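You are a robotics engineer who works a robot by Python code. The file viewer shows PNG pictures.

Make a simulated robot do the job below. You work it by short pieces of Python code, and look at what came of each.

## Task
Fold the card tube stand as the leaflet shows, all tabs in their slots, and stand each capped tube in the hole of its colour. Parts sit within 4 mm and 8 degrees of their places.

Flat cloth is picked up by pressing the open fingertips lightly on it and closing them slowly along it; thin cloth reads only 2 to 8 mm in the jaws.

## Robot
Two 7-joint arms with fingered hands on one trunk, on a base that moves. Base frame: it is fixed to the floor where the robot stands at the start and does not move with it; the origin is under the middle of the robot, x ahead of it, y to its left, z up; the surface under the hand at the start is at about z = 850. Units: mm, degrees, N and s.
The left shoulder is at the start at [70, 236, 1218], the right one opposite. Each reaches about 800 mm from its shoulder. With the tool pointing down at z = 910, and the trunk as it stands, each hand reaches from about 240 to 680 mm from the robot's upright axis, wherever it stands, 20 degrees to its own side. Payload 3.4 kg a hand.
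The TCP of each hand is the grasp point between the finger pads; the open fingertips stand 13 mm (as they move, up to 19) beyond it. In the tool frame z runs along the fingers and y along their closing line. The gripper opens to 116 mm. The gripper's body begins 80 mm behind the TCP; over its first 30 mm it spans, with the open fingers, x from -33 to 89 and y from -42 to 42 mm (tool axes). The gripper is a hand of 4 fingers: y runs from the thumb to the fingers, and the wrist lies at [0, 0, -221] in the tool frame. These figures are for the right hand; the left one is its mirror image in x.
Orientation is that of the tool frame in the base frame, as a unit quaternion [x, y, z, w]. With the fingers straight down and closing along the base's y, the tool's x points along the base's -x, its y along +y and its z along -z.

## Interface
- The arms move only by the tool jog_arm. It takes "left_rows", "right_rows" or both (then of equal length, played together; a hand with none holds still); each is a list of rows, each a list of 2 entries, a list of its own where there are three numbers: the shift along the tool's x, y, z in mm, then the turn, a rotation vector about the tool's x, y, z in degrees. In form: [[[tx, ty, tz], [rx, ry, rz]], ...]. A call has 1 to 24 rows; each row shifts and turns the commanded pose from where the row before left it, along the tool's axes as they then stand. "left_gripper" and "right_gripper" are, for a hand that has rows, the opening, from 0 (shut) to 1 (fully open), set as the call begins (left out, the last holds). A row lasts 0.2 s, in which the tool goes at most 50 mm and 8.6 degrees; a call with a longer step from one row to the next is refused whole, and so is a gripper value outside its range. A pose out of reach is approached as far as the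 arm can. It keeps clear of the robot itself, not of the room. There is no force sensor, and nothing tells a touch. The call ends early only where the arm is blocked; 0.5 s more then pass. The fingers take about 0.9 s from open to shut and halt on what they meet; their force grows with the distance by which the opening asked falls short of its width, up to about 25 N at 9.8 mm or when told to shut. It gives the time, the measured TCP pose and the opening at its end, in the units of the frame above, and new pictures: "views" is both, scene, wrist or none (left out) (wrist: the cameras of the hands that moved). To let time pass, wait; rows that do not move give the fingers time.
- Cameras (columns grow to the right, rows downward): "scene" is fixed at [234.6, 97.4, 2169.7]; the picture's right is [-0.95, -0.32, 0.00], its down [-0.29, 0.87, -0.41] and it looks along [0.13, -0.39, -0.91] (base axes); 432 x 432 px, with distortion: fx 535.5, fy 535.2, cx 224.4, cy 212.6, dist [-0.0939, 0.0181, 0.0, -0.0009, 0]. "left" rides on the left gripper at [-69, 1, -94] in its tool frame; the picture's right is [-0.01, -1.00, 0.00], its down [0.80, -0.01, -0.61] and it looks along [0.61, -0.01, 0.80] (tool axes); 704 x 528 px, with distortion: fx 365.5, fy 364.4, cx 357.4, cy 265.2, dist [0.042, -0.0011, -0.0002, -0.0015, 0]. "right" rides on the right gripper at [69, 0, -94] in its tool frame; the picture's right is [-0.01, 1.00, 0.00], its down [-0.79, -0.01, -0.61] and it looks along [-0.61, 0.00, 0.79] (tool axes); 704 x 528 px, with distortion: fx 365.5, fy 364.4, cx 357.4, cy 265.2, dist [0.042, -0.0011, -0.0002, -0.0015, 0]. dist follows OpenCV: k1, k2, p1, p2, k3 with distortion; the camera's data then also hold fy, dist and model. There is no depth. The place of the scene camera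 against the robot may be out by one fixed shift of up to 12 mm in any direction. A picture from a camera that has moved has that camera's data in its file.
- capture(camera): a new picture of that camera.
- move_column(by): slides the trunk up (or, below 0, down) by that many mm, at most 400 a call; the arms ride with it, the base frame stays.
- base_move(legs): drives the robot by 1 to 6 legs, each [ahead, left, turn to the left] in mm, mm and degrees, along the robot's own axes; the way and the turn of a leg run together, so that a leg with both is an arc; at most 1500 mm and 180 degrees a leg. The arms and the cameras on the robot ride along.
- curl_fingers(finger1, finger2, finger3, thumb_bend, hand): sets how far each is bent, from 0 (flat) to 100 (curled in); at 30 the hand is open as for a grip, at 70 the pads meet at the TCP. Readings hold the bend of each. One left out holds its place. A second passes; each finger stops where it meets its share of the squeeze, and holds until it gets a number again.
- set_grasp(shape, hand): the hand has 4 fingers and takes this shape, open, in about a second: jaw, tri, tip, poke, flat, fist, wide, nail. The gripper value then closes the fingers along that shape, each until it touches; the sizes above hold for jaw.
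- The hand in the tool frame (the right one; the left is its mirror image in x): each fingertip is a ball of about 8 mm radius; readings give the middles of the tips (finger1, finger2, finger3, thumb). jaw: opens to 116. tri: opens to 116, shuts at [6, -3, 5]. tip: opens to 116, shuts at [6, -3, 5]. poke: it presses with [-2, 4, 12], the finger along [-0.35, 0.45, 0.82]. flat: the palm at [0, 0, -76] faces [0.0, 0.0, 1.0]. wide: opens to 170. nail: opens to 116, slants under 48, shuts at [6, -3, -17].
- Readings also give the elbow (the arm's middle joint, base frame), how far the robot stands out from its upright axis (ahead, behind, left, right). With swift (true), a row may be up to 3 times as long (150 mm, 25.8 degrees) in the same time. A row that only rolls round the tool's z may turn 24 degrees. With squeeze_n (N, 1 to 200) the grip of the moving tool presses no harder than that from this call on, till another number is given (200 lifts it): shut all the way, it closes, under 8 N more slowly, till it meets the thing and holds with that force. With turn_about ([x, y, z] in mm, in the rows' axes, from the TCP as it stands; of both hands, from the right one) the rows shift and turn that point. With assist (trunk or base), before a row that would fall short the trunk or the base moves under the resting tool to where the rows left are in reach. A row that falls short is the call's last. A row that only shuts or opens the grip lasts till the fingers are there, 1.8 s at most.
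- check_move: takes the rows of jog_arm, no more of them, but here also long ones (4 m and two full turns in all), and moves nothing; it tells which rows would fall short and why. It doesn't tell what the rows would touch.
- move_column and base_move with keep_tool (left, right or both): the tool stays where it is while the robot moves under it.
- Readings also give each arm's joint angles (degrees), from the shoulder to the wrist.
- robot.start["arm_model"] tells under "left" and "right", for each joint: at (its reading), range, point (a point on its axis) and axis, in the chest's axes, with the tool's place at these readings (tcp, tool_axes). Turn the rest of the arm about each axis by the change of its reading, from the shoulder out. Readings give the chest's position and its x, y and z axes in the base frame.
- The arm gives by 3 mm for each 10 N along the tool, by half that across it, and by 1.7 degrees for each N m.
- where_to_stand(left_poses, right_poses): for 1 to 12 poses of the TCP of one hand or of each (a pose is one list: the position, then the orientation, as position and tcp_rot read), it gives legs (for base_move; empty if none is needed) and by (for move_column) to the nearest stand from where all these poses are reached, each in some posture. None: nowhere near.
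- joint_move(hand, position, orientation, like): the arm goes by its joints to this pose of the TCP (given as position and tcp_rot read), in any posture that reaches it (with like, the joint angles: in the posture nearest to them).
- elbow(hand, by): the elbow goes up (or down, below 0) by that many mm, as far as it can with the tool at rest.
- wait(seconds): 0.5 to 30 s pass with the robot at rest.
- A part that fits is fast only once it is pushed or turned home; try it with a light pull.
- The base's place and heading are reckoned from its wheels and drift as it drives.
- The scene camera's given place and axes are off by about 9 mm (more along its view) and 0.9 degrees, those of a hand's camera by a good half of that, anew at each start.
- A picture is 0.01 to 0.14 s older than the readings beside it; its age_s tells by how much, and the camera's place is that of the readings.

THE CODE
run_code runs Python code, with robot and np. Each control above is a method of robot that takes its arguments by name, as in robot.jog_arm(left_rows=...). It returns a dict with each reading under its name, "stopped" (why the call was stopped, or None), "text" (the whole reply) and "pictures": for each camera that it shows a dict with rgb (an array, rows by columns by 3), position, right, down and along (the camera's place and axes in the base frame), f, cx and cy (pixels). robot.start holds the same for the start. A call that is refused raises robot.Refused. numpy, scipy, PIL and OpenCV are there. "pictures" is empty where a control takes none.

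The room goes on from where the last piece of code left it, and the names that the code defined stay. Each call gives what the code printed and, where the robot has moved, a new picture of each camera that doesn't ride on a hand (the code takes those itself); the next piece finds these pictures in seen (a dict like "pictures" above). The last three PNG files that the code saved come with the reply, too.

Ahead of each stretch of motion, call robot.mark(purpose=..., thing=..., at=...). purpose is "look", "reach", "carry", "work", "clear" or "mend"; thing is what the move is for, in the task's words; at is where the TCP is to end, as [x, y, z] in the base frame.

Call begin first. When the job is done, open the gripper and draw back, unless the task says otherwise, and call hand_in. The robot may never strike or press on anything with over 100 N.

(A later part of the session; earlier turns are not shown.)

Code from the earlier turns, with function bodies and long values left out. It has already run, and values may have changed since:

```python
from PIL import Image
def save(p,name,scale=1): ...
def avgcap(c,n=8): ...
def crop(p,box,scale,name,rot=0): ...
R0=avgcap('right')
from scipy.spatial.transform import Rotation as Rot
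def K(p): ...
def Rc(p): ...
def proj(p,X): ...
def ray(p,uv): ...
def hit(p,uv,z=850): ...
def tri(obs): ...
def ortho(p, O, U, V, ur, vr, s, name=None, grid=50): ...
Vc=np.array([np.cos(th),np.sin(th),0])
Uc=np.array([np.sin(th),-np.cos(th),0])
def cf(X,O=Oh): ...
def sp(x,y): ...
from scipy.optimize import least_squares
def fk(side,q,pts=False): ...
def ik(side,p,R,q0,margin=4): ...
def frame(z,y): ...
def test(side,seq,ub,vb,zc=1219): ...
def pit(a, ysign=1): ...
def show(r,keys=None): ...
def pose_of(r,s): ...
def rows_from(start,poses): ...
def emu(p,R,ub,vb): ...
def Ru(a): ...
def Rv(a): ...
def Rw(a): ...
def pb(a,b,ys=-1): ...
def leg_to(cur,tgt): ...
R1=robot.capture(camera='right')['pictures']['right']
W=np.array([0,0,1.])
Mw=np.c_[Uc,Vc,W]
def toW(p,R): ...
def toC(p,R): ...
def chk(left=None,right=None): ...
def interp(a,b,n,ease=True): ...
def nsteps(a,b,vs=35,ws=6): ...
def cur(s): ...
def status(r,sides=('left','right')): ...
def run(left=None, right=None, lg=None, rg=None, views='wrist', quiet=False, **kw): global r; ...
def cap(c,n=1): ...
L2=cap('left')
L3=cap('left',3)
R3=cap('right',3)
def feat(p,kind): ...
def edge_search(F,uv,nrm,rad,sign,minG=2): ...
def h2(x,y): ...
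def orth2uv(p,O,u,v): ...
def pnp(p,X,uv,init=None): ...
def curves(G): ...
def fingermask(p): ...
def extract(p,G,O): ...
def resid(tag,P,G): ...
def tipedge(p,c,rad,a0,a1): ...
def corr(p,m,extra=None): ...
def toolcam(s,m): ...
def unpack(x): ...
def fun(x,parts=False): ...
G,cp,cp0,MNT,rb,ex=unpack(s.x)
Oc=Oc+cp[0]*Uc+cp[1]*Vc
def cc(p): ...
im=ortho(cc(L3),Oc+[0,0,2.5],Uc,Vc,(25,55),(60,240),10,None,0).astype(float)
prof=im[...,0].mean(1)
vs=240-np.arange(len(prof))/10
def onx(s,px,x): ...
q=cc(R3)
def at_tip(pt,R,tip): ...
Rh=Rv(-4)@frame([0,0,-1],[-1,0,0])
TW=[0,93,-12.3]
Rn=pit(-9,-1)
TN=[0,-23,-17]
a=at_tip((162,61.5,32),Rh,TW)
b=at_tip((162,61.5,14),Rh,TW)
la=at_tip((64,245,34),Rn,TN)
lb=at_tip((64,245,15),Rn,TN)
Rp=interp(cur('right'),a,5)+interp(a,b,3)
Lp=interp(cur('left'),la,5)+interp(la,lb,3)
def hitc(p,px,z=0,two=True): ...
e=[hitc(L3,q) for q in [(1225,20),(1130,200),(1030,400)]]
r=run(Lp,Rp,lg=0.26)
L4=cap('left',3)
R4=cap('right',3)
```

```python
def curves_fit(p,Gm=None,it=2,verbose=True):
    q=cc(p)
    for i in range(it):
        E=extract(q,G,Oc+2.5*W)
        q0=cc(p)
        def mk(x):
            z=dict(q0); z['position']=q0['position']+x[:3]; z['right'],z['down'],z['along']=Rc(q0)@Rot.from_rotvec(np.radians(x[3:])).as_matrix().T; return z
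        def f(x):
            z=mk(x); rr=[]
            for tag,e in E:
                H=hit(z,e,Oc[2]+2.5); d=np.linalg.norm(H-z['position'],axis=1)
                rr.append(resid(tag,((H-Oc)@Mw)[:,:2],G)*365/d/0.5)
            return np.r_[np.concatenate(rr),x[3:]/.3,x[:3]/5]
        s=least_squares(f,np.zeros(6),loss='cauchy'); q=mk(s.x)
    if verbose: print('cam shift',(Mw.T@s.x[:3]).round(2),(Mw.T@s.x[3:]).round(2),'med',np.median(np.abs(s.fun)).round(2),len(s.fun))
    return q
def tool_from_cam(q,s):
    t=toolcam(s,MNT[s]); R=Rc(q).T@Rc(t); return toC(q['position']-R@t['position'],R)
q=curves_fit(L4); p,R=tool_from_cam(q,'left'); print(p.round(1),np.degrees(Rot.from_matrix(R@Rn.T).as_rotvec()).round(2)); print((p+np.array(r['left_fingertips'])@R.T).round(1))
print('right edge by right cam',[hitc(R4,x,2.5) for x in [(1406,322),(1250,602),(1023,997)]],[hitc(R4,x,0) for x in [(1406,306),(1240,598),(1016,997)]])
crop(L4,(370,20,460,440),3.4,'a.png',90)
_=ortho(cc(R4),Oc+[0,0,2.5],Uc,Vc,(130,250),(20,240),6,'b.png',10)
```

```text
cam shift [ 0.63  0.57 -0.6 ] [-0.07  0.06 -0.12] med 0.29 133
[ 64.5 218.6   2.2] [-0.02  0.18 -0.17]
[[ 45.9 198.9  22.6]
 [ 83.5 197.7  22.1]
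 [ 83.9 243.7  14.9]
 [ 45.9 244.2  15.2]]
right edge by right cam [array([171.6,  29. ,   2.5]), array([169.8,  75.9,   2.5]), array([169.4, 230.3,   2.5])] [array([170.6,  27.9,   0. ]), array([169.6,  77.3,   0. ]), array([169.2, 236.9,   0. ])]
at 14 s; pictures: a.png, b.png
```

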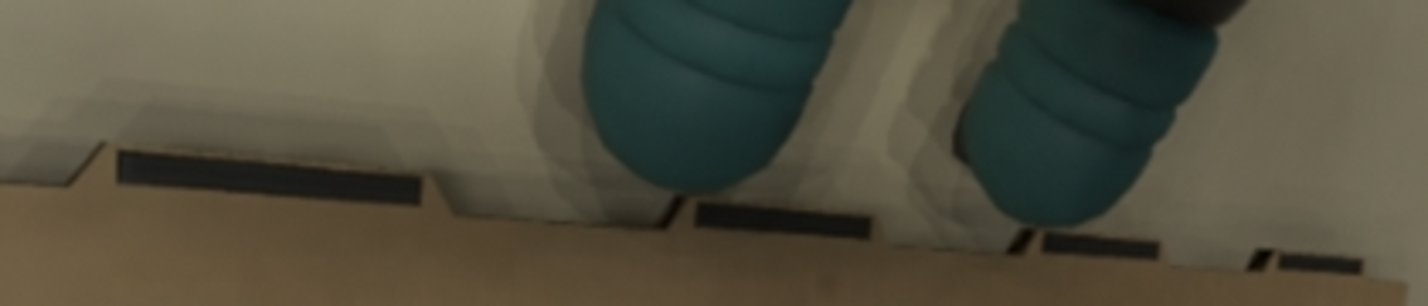

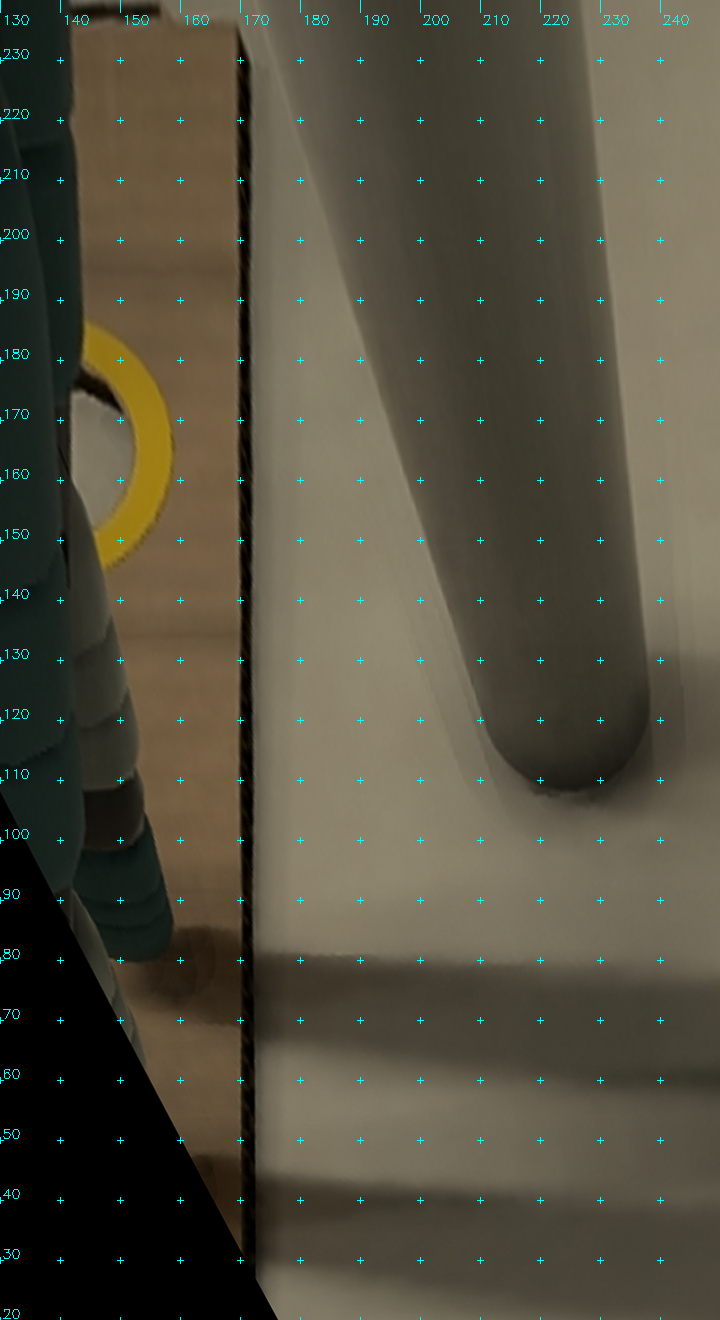

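```python
robot.mark(purpose='work',thing='card tube stand (hold the base, nails under the tab edge)',at=toW(*at_tip((64,243,6.5),Rn,TN))[0].round().tolist())
rt=at_tip((162,62.2,3),Rh,TW); lt=at_tip((63.5,243.5,6.5),Rn,TN)
r=run(interp(cur('left'),lt,4),interp(cur('right'),rt,4))
L5=cap('left',3); R5=cap('right',3)
q=curves_fit(L5); p,R=tool_from_cam(q,'left'); print(p.round(1),np.degrees(Rot.from_matrix(R@Rn.T).as_rotvec()).round(2)); print((p+np.array(r['left_fingertips'])@R.T).round(1))
save(L5,'a.png',2); save(R5,'b.png',2)
```

```text
left pos [ 62.6 216.8  -3.8] err [-0.9 -1.4  2.9] [0.03 0.15 0.03] open 29.9 bend [64.0, 64.0, 64.0, 48.0] q [81, 0, -93, 41, -88, 88, 41]
   tips tool [[-18.6, 22.7, -17.0], [19.0, 23.7, -16.5], [19.0, -21.9, -17.6], [-18.7, -22.2, -18.1]]
   tips card [[44.1, 197.0, 16.6], [81.7, 195.9, 16.1], [81.6, 241.2, 10.1], [43.9, 241.5, 10.7]]
right pos [255.5  60.7   0.4] err [-0.2 -1.5  3.2] [-0.04  1.3   0.24] open 169.7 bend [0.0, 0.0, 0.0, 0.0] q [64, 48, -79, 119, -110, 94, 159]
   tips tool [[18.6, 95.7, -15.4], [-18.9, 95.1, -14.3], [-19.1, -93.0, -12.4], [18.5, -94.8, -13.6]]
   tips card [[159.2, 41.7, 11.3], [159.7, 79.2, 10.2], [347.7, 80.2, 17.1], [349.6, 42.6, 18.5]]
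t 15.5 stopped None chest z 1158.1
cam shift [-2.21 -2.07 -0.07] [-0.2   0.12  0.7 ] med 0.62 94
[ 61.8 215.8  -5.7] [-0.03  0.21  0.69]
[[ 43.5 195.8  14.7]
 [ 81.1 195.2  14.3]
 [ 80.6 240.4   8.2]
 [ 42.9 240.3   8.8]]
at 16 s; pictures: scene, a.png, b.png
```

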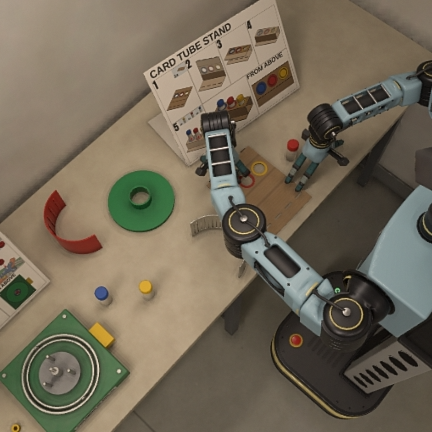

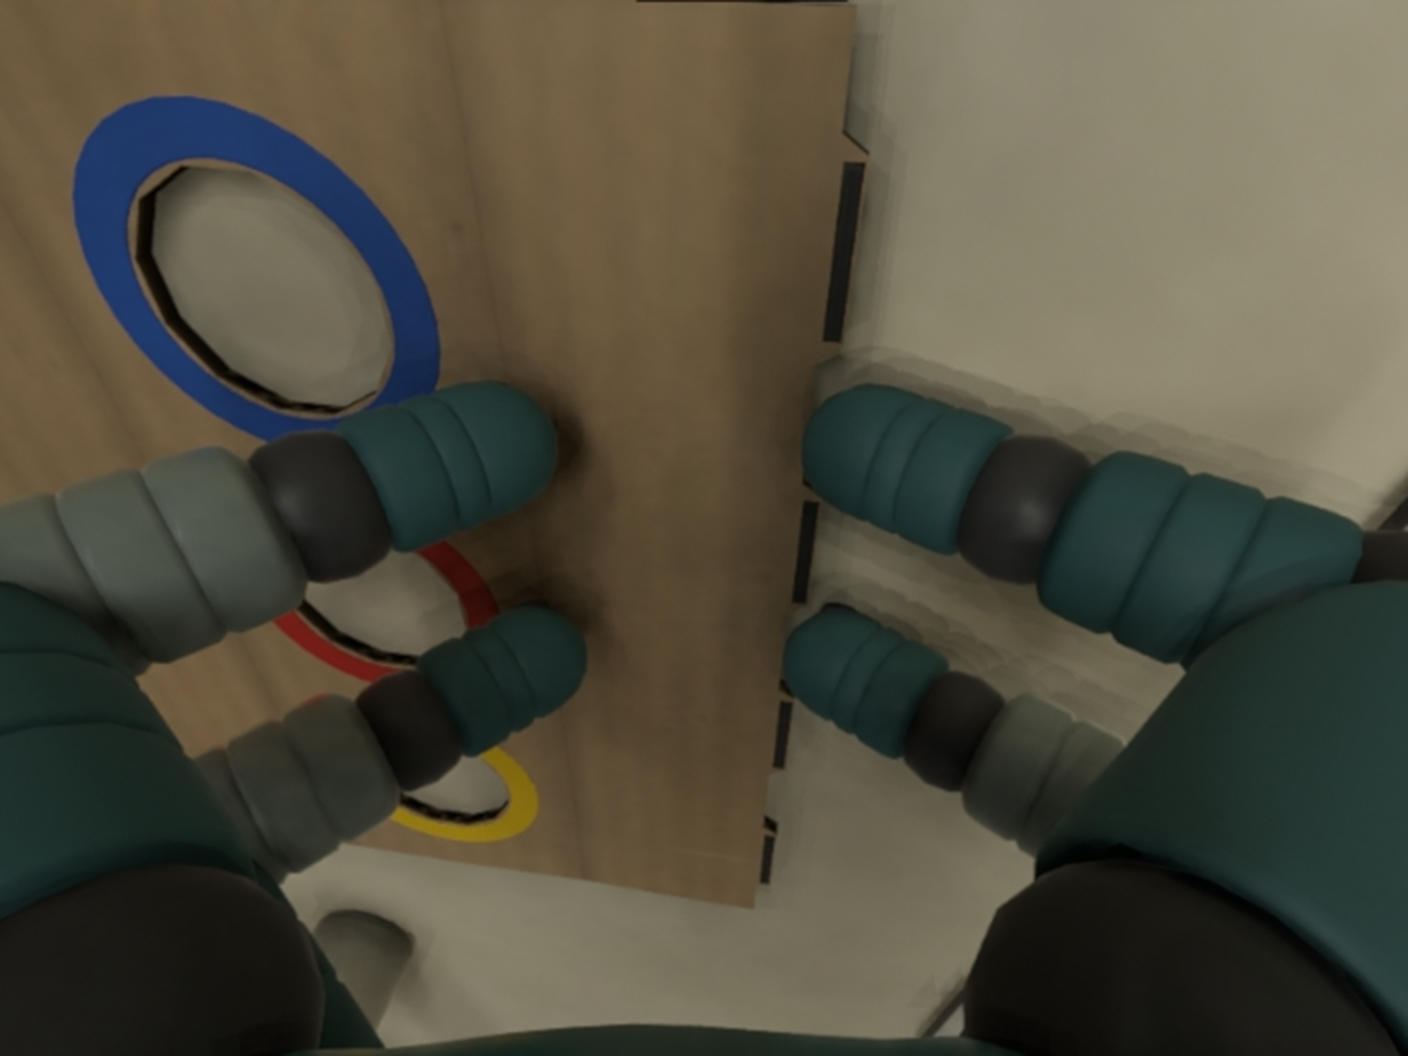

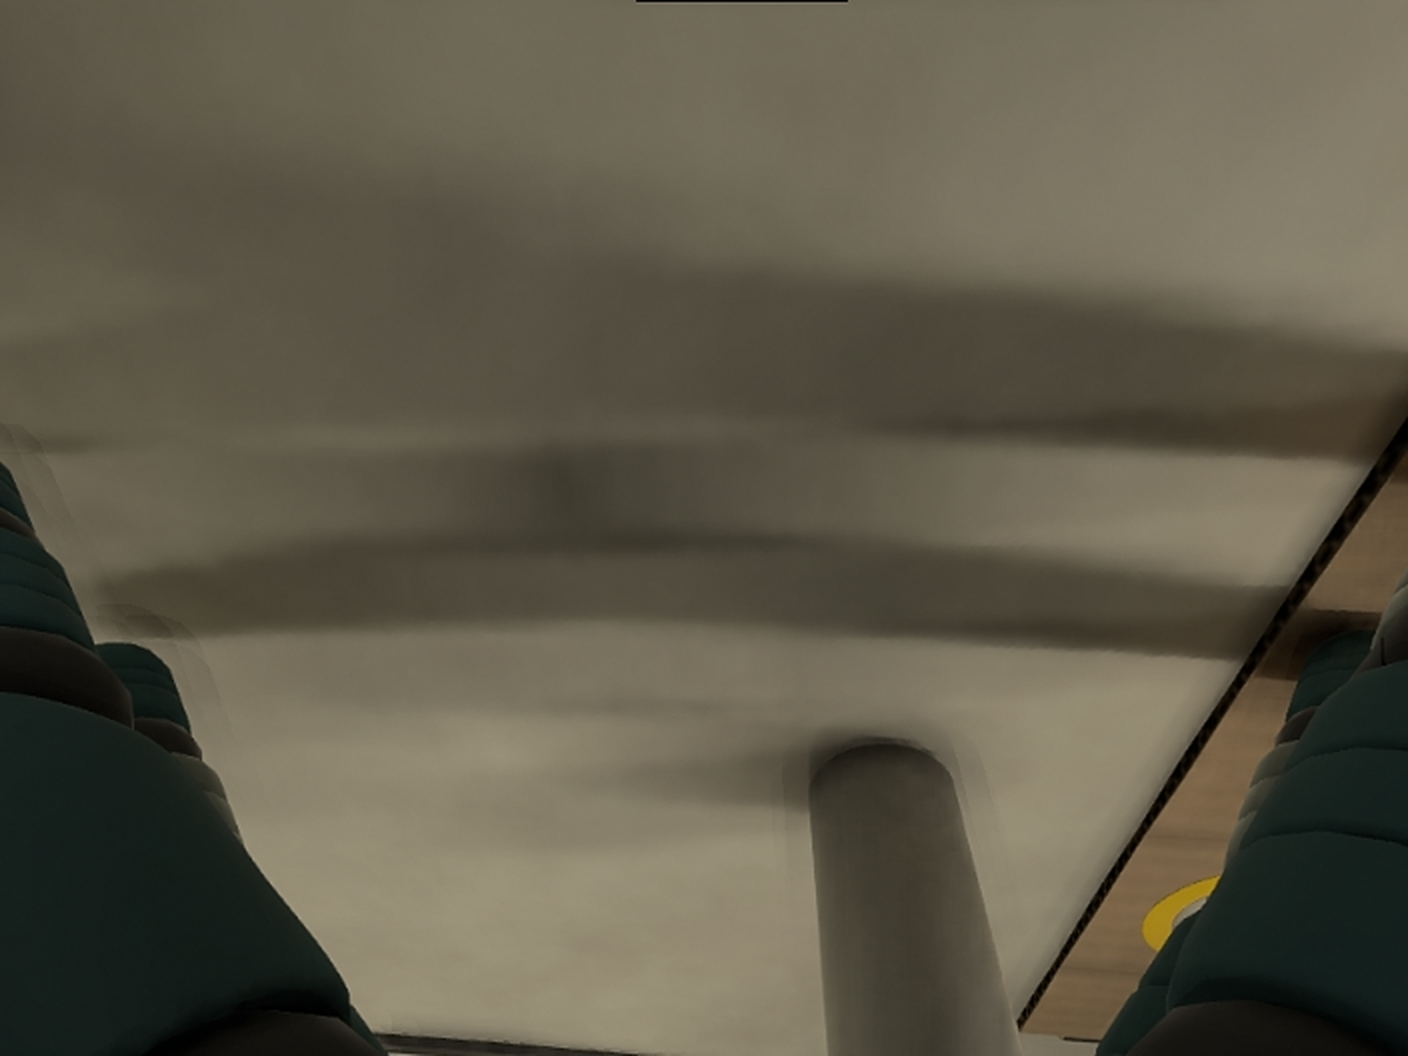

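```python
q=curves_fit(L5,it=5); p,R=tool_from_cam(q,'left'); print((p+np.array(r['left_fingertips'])@R.T).round(1))
lt=at_tip((63.5,234.5,6.0),Rn,TN)
r=run(interp(cur('left'),lt,4,False))
L6=cap('left',3); R6=cap('right',3)
q=curves_fit(L6,it=6); p,R=tool_from_cam(q,'left'); print(p.round(1),np.degrees(Rot.from_matrix(R@Rn.T).as_rotvec()).round(2)); print((p+np.array(r['left_fingertips'])@R.T).round(1))
save(L6,'a.png',2); save(R6,'b.png',2)
```

```text
cam shift [-2.81 -2.65  0.12] [-0.11  0.1   0.86] med 0.41 112
[[ 43.  195.5  14.9]
 [ 80.7 195.   14.4]
 [ 80.  240.2   8.4]
 [ 42.3 240.    9. ]]
left pos [ 63.  210.1  -4.4] err [-0.5  0.9  2.8] [ 0.45  0.14 -0.04] open 30.6 bend [64.0, 64.0, 63.0, 48.0] q [81, 2, -93, 46, -88, 87, 44]
   tips tool [[-18.6, 22.7, -17.0], [19.0, 23.7, -16.5], [18.8, -24.1, -17.0], [-18.6, -24.3, -17.2]]
   tips card [[44.4, 190.2, 15.8], [82.0, 189.1, 15.4], [81.8, 236.4, 8.8], [44.4, 236.7, 9.0]]
t 16.7 stopped None chest z 1158.2
cam shift [-1.22 -0.88 -1.52] [-0.02 -0.03 -0.01] med 0.46 116
[ 62.3 210.5  -4.6] [0.39 0.17 0.13]
[[ 43.8 190.6  15.6]
 [ 81.4 189.6  15.2]
 [ 81.1 237.    8.5]
 [ 43.7 237.1   8.8]]
at 17 s; pictures: scene, a.png, b.png
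```

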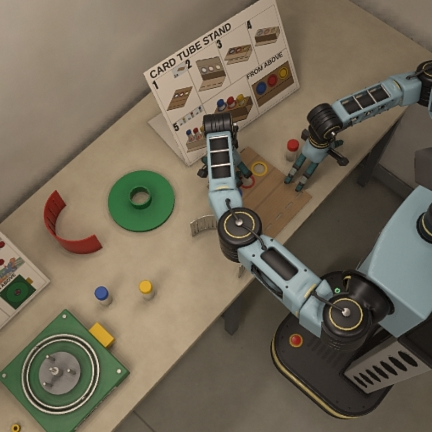

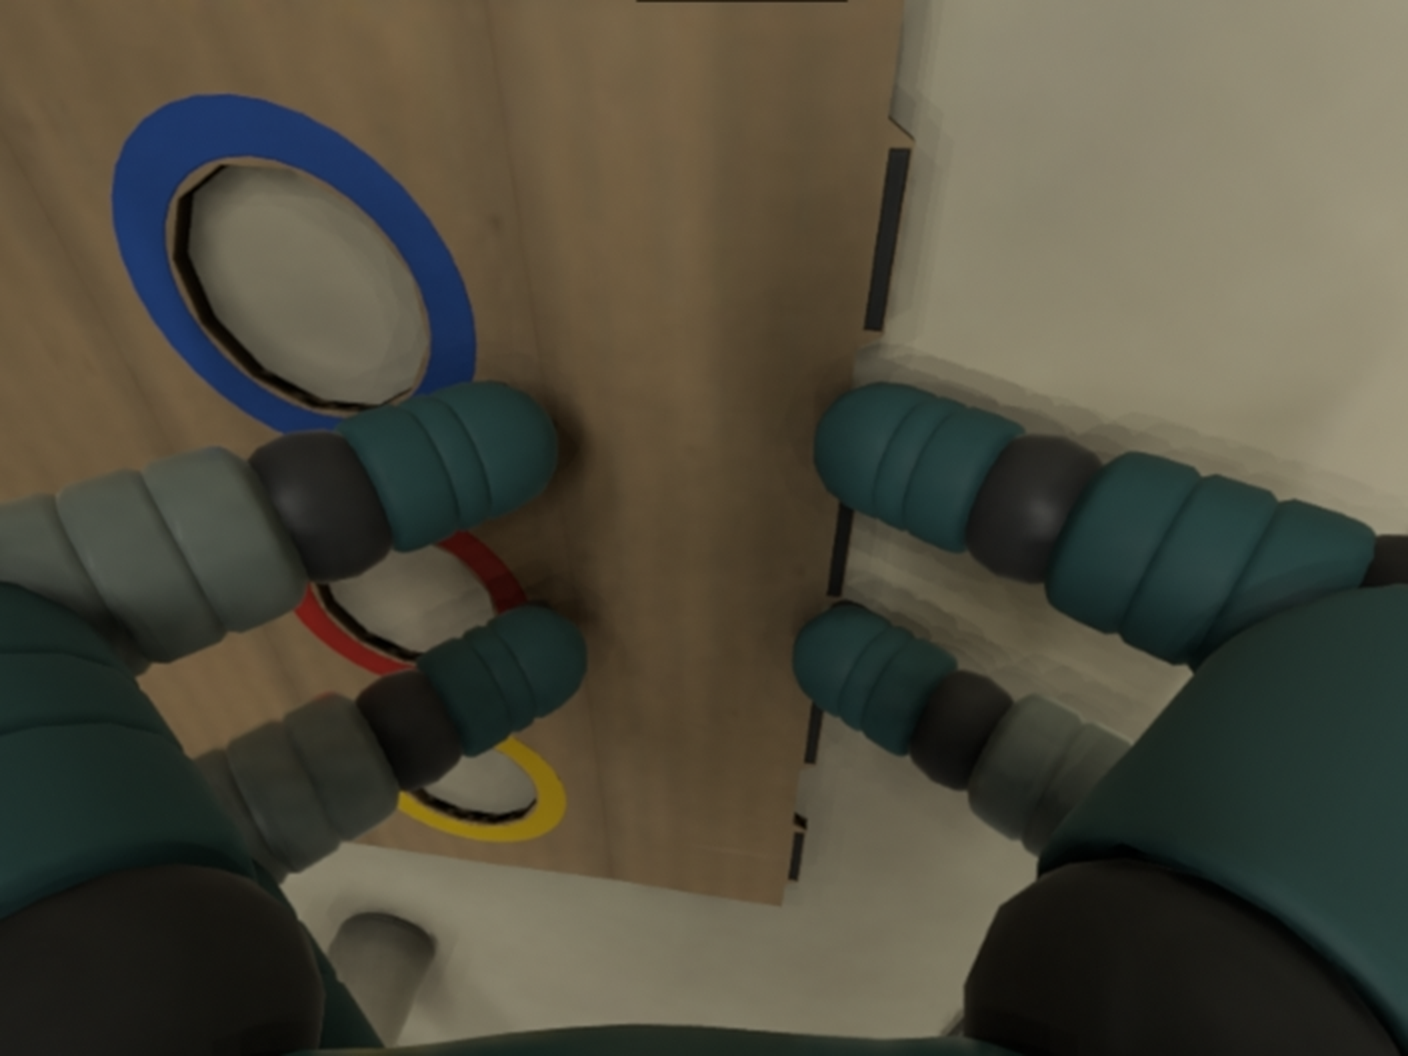

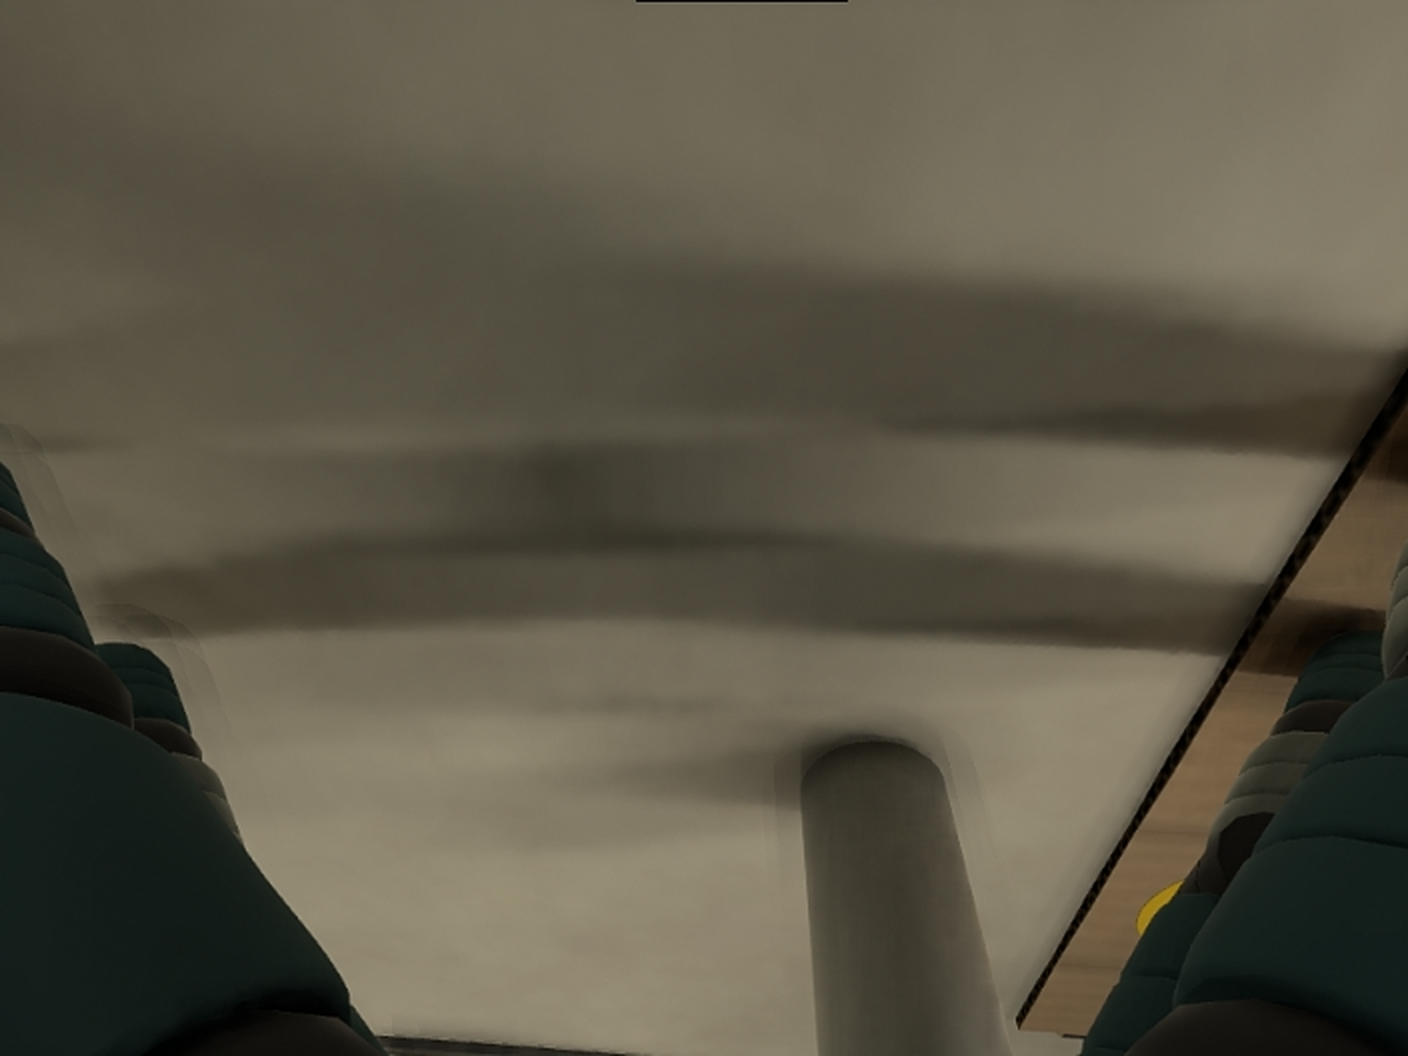

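```python
status(r)
R7=cap('right',3); L7=cap('left',3)
a=np.hstack([R5['rgb'][200:,500:],R6['rgb'][200:,500:],R7['rgb'][200:,500:]]); Image.fromarray(np.clip(a.astype(float)*1.7,0,255).astype(np.uint8)).resize((a.shape[1]*3,a.shape[0]*3),Image.BICUBIC).save('a.png')
a=np.hstack([L5['rgb'][150:420,370:480],L6['rgb'][150:420,370:480]]); Image.fromarray(np.clip(a.astype(float)*1.5,0,255).astype(np.uint8)).resize((a.shape[1]*5,a.shape[0]*5),Image.BICUBIC).save('b.png')
for p in (R5,R6): print([hitc(p,x,2.5) for x in ([(1300,602),(1023,1022)] if p is R5 else [(1275,602),(1023,1022)])])
```

```text
left pos [ 63.  210.1  -4.4] err [-0.5  0.9  2.8] [ 0.45  0.14 -0.04] open 30.6 bend [64.0, 64.0, 63.0, 48.0] q [81, 2, -93, 46, -88, 87, 44]
   tips tool [[-18.6, 22.7, -17.0], [19.0, 23.7, -16.5], [18.8, -24.1, -17.0], [-18.6, -24.3, -17.2]]
   tips card [[44.4, 190.2, 15.8], [82.0, 189.1, 15.4], [81.8, 236.4, 8.8], [44.4, 236.7, 9.0]]
right pos [2.511e+02 6.030e+01 2.000e-01] err [-4.5 -1.9  3. ] [-0.4   1.35  0.23] open 169.3 bend [0.0, 0.0, 0.0, 0.0] q [64, 48, -79, 119, -109, 93, 159]
   tips tool [[18.6, 92.6, -11.8], [-18.9, 95.1, -14.3], [-19.1, -93.0, -12.4], [18.5, -94.8, -13.6]]
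   tips card [[158.1, 41.3, 7.8], [155.4, 78.8, 10.0], [343.4, 79.9, 16.8], [345.3, 42.3, 18.3]]
t 16.7 stopped None chest z 1158.2
[array([169.6,  70.1,   2.5]), array([172.1, 230.5,   2.5])]
[array([170.1,  71.6,   2.5]), array([169.5, 232.3,   2.5])]
at 17 s; pictures: a.png, b.png
```

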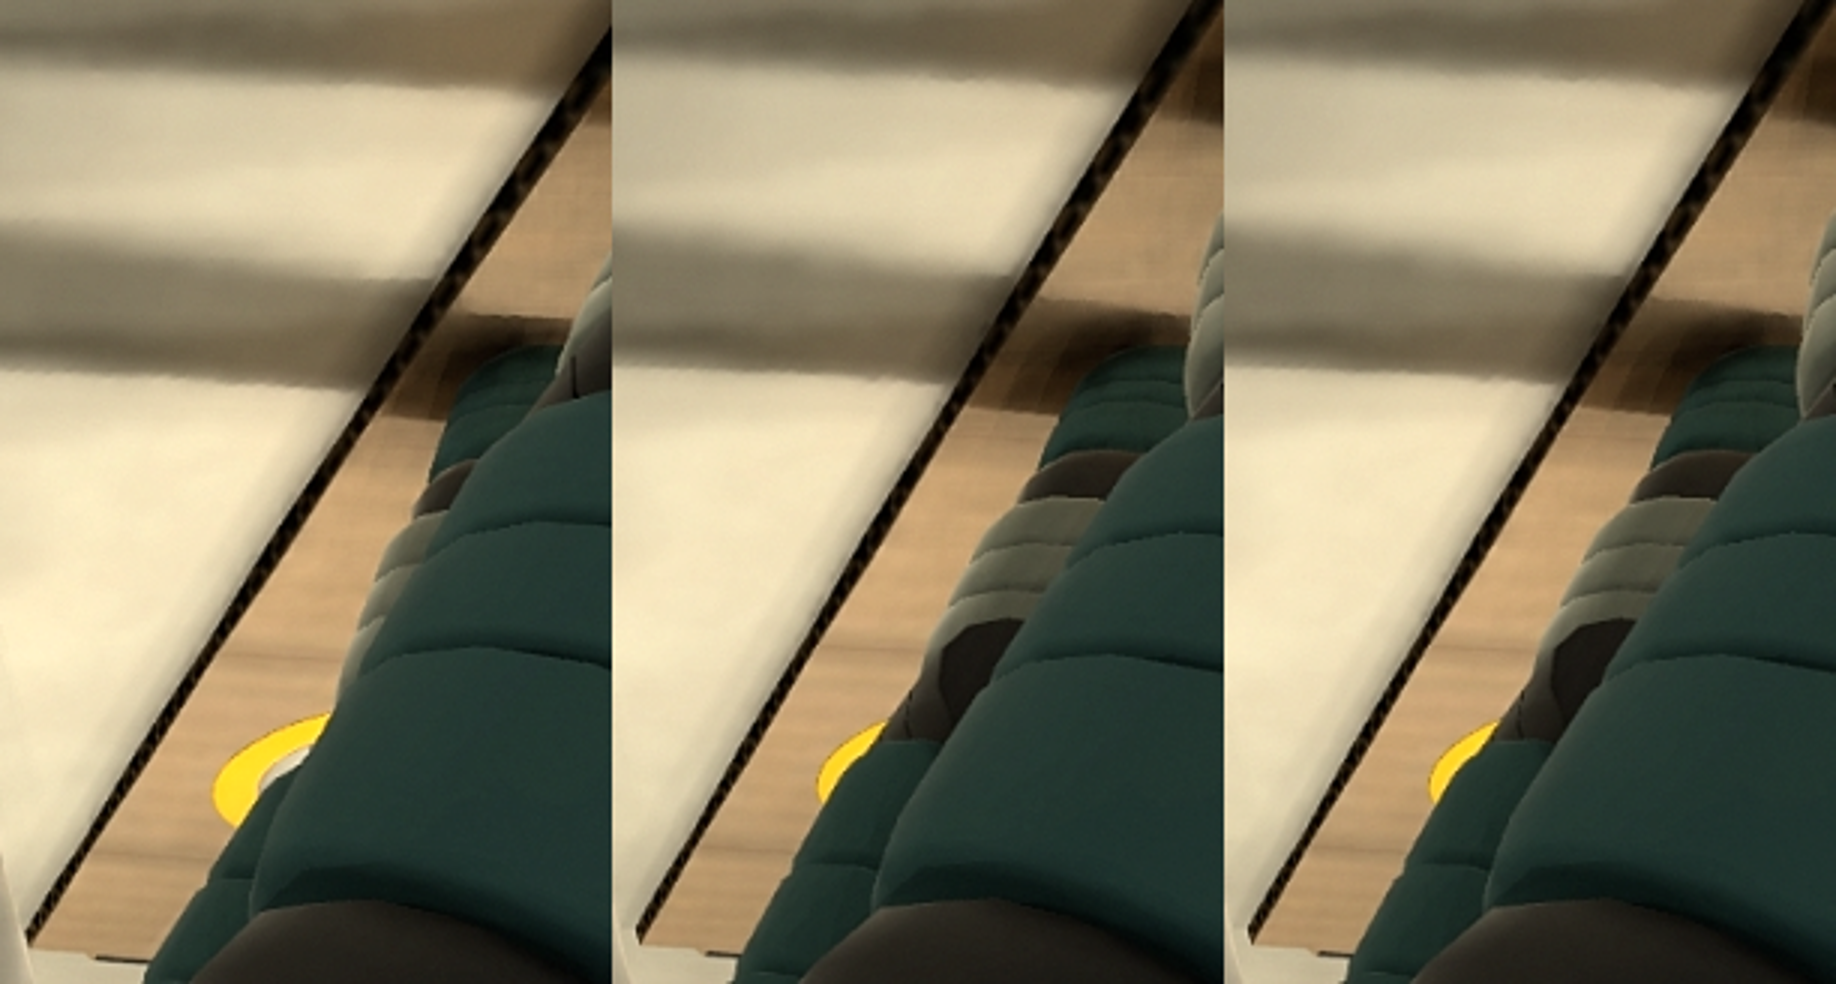

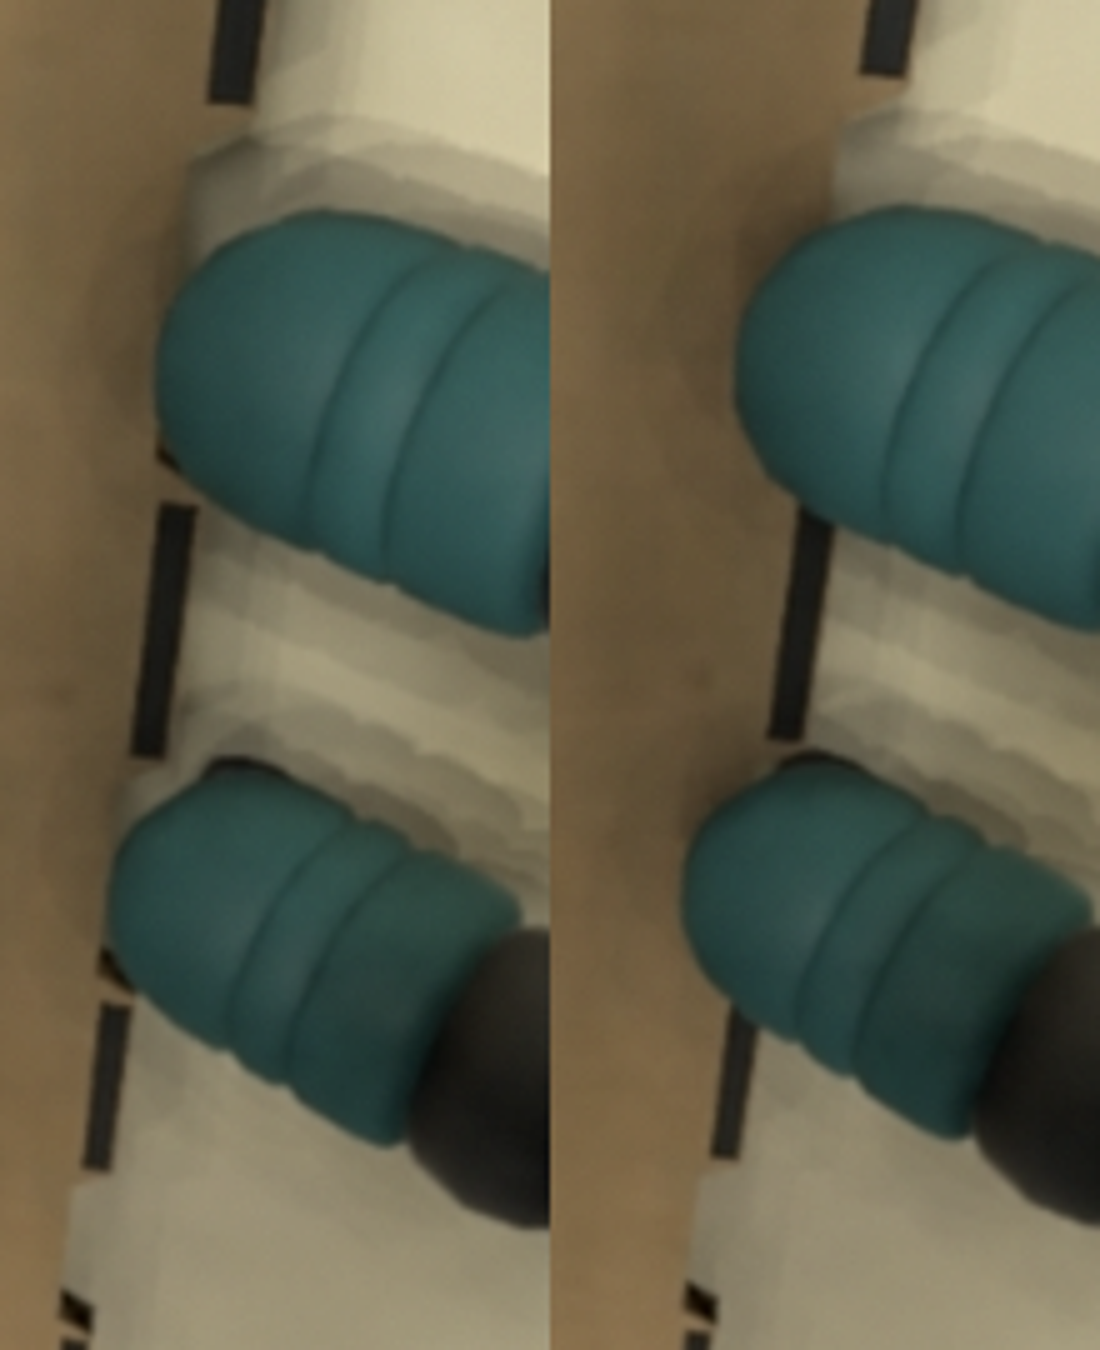

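```python
robot.mark(purpose='work',thing='card tube stand (lift the tab edge)',at=toW(*at_tip((63.5,233,18),Rn,TN))[0].round().tolist())
path=[at_tip((63.5,v,z),Rn,TN) for v,z in [(234,8),(233.5,11),(233.2,14.5),(233,18)]]
r=run(path); status(r,['right'])
L8=cap('left',3); R8=cap('right',3)
q=curves_fit(L8,it=6); p,R=tool_from_cam(q,'left'); print(p.round(1),np.degrees(Rot.from_matrix(R@Rn.T).as_rotvec()).round(2)); print((p+np.array(r['left_fingertips'])@R.T).round(1))
save(L8,'a.png',2); save(R8,'b.png',2)
```

```text
left pos [ 63.2 207.    6.2] err [-0.3 -0.6  1.4] [-0.04  0.05  0.03] open 28.4 bend [66.0, 66.0, 63.0, 48.0] q [82, 3, -93, 48, -88, 88, 44]
   tips tool [[-18.6, 21.0, -17.9], [19.1, 21.5, -17.3], [19.2, -22.6, -16.1], [-19.0, -22.9, -17.2]]
   tips card [[44.6, 189.1, 27.2], [82.3, 188.5, 26.6], [82.4, 231.9, 18.5], [44.2, 232.3, 19.6]]
t 18.1 stopped None chest z 1158.1
right pos [251.   60.1   0.7] err [-4.7 -2.1  3.5] [0.18 1.35 0.47] open 169.2 bend [0.0, 0.0, 0.0, 0.0] q [65, 48, -79, 119, -110, 93, 159]
   tips tool [[18.3, 93.7, -14.3], [-19.2, 93.3, -12.5], [-19.1, -93.0, -12.4], [18.5, -94.8, -13.6]]
   tips card [[156.9, 41.0, 10.6], [157.0, 78.5, 8.9], [343.1, 79.9, 17.5], [345.2, 42.3, 18.6]]
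t 18.1 stopped None chest z 1158.1
cam shift [ 2.    7.59 -5.65] [-2.46 -0.03 -1.55] med 0.39 116
[ 64.7 210.7   1. ] [-2.47  0.04 -1.44]
[[ 45.7 194.1  22.7]
 [ 83.4 192.5  22.2]
 [ 84.6 235.5  12.3]
 [ 46.4 237.   13.3]]
at 18 s; pictures: scene, a.png, b.png
```

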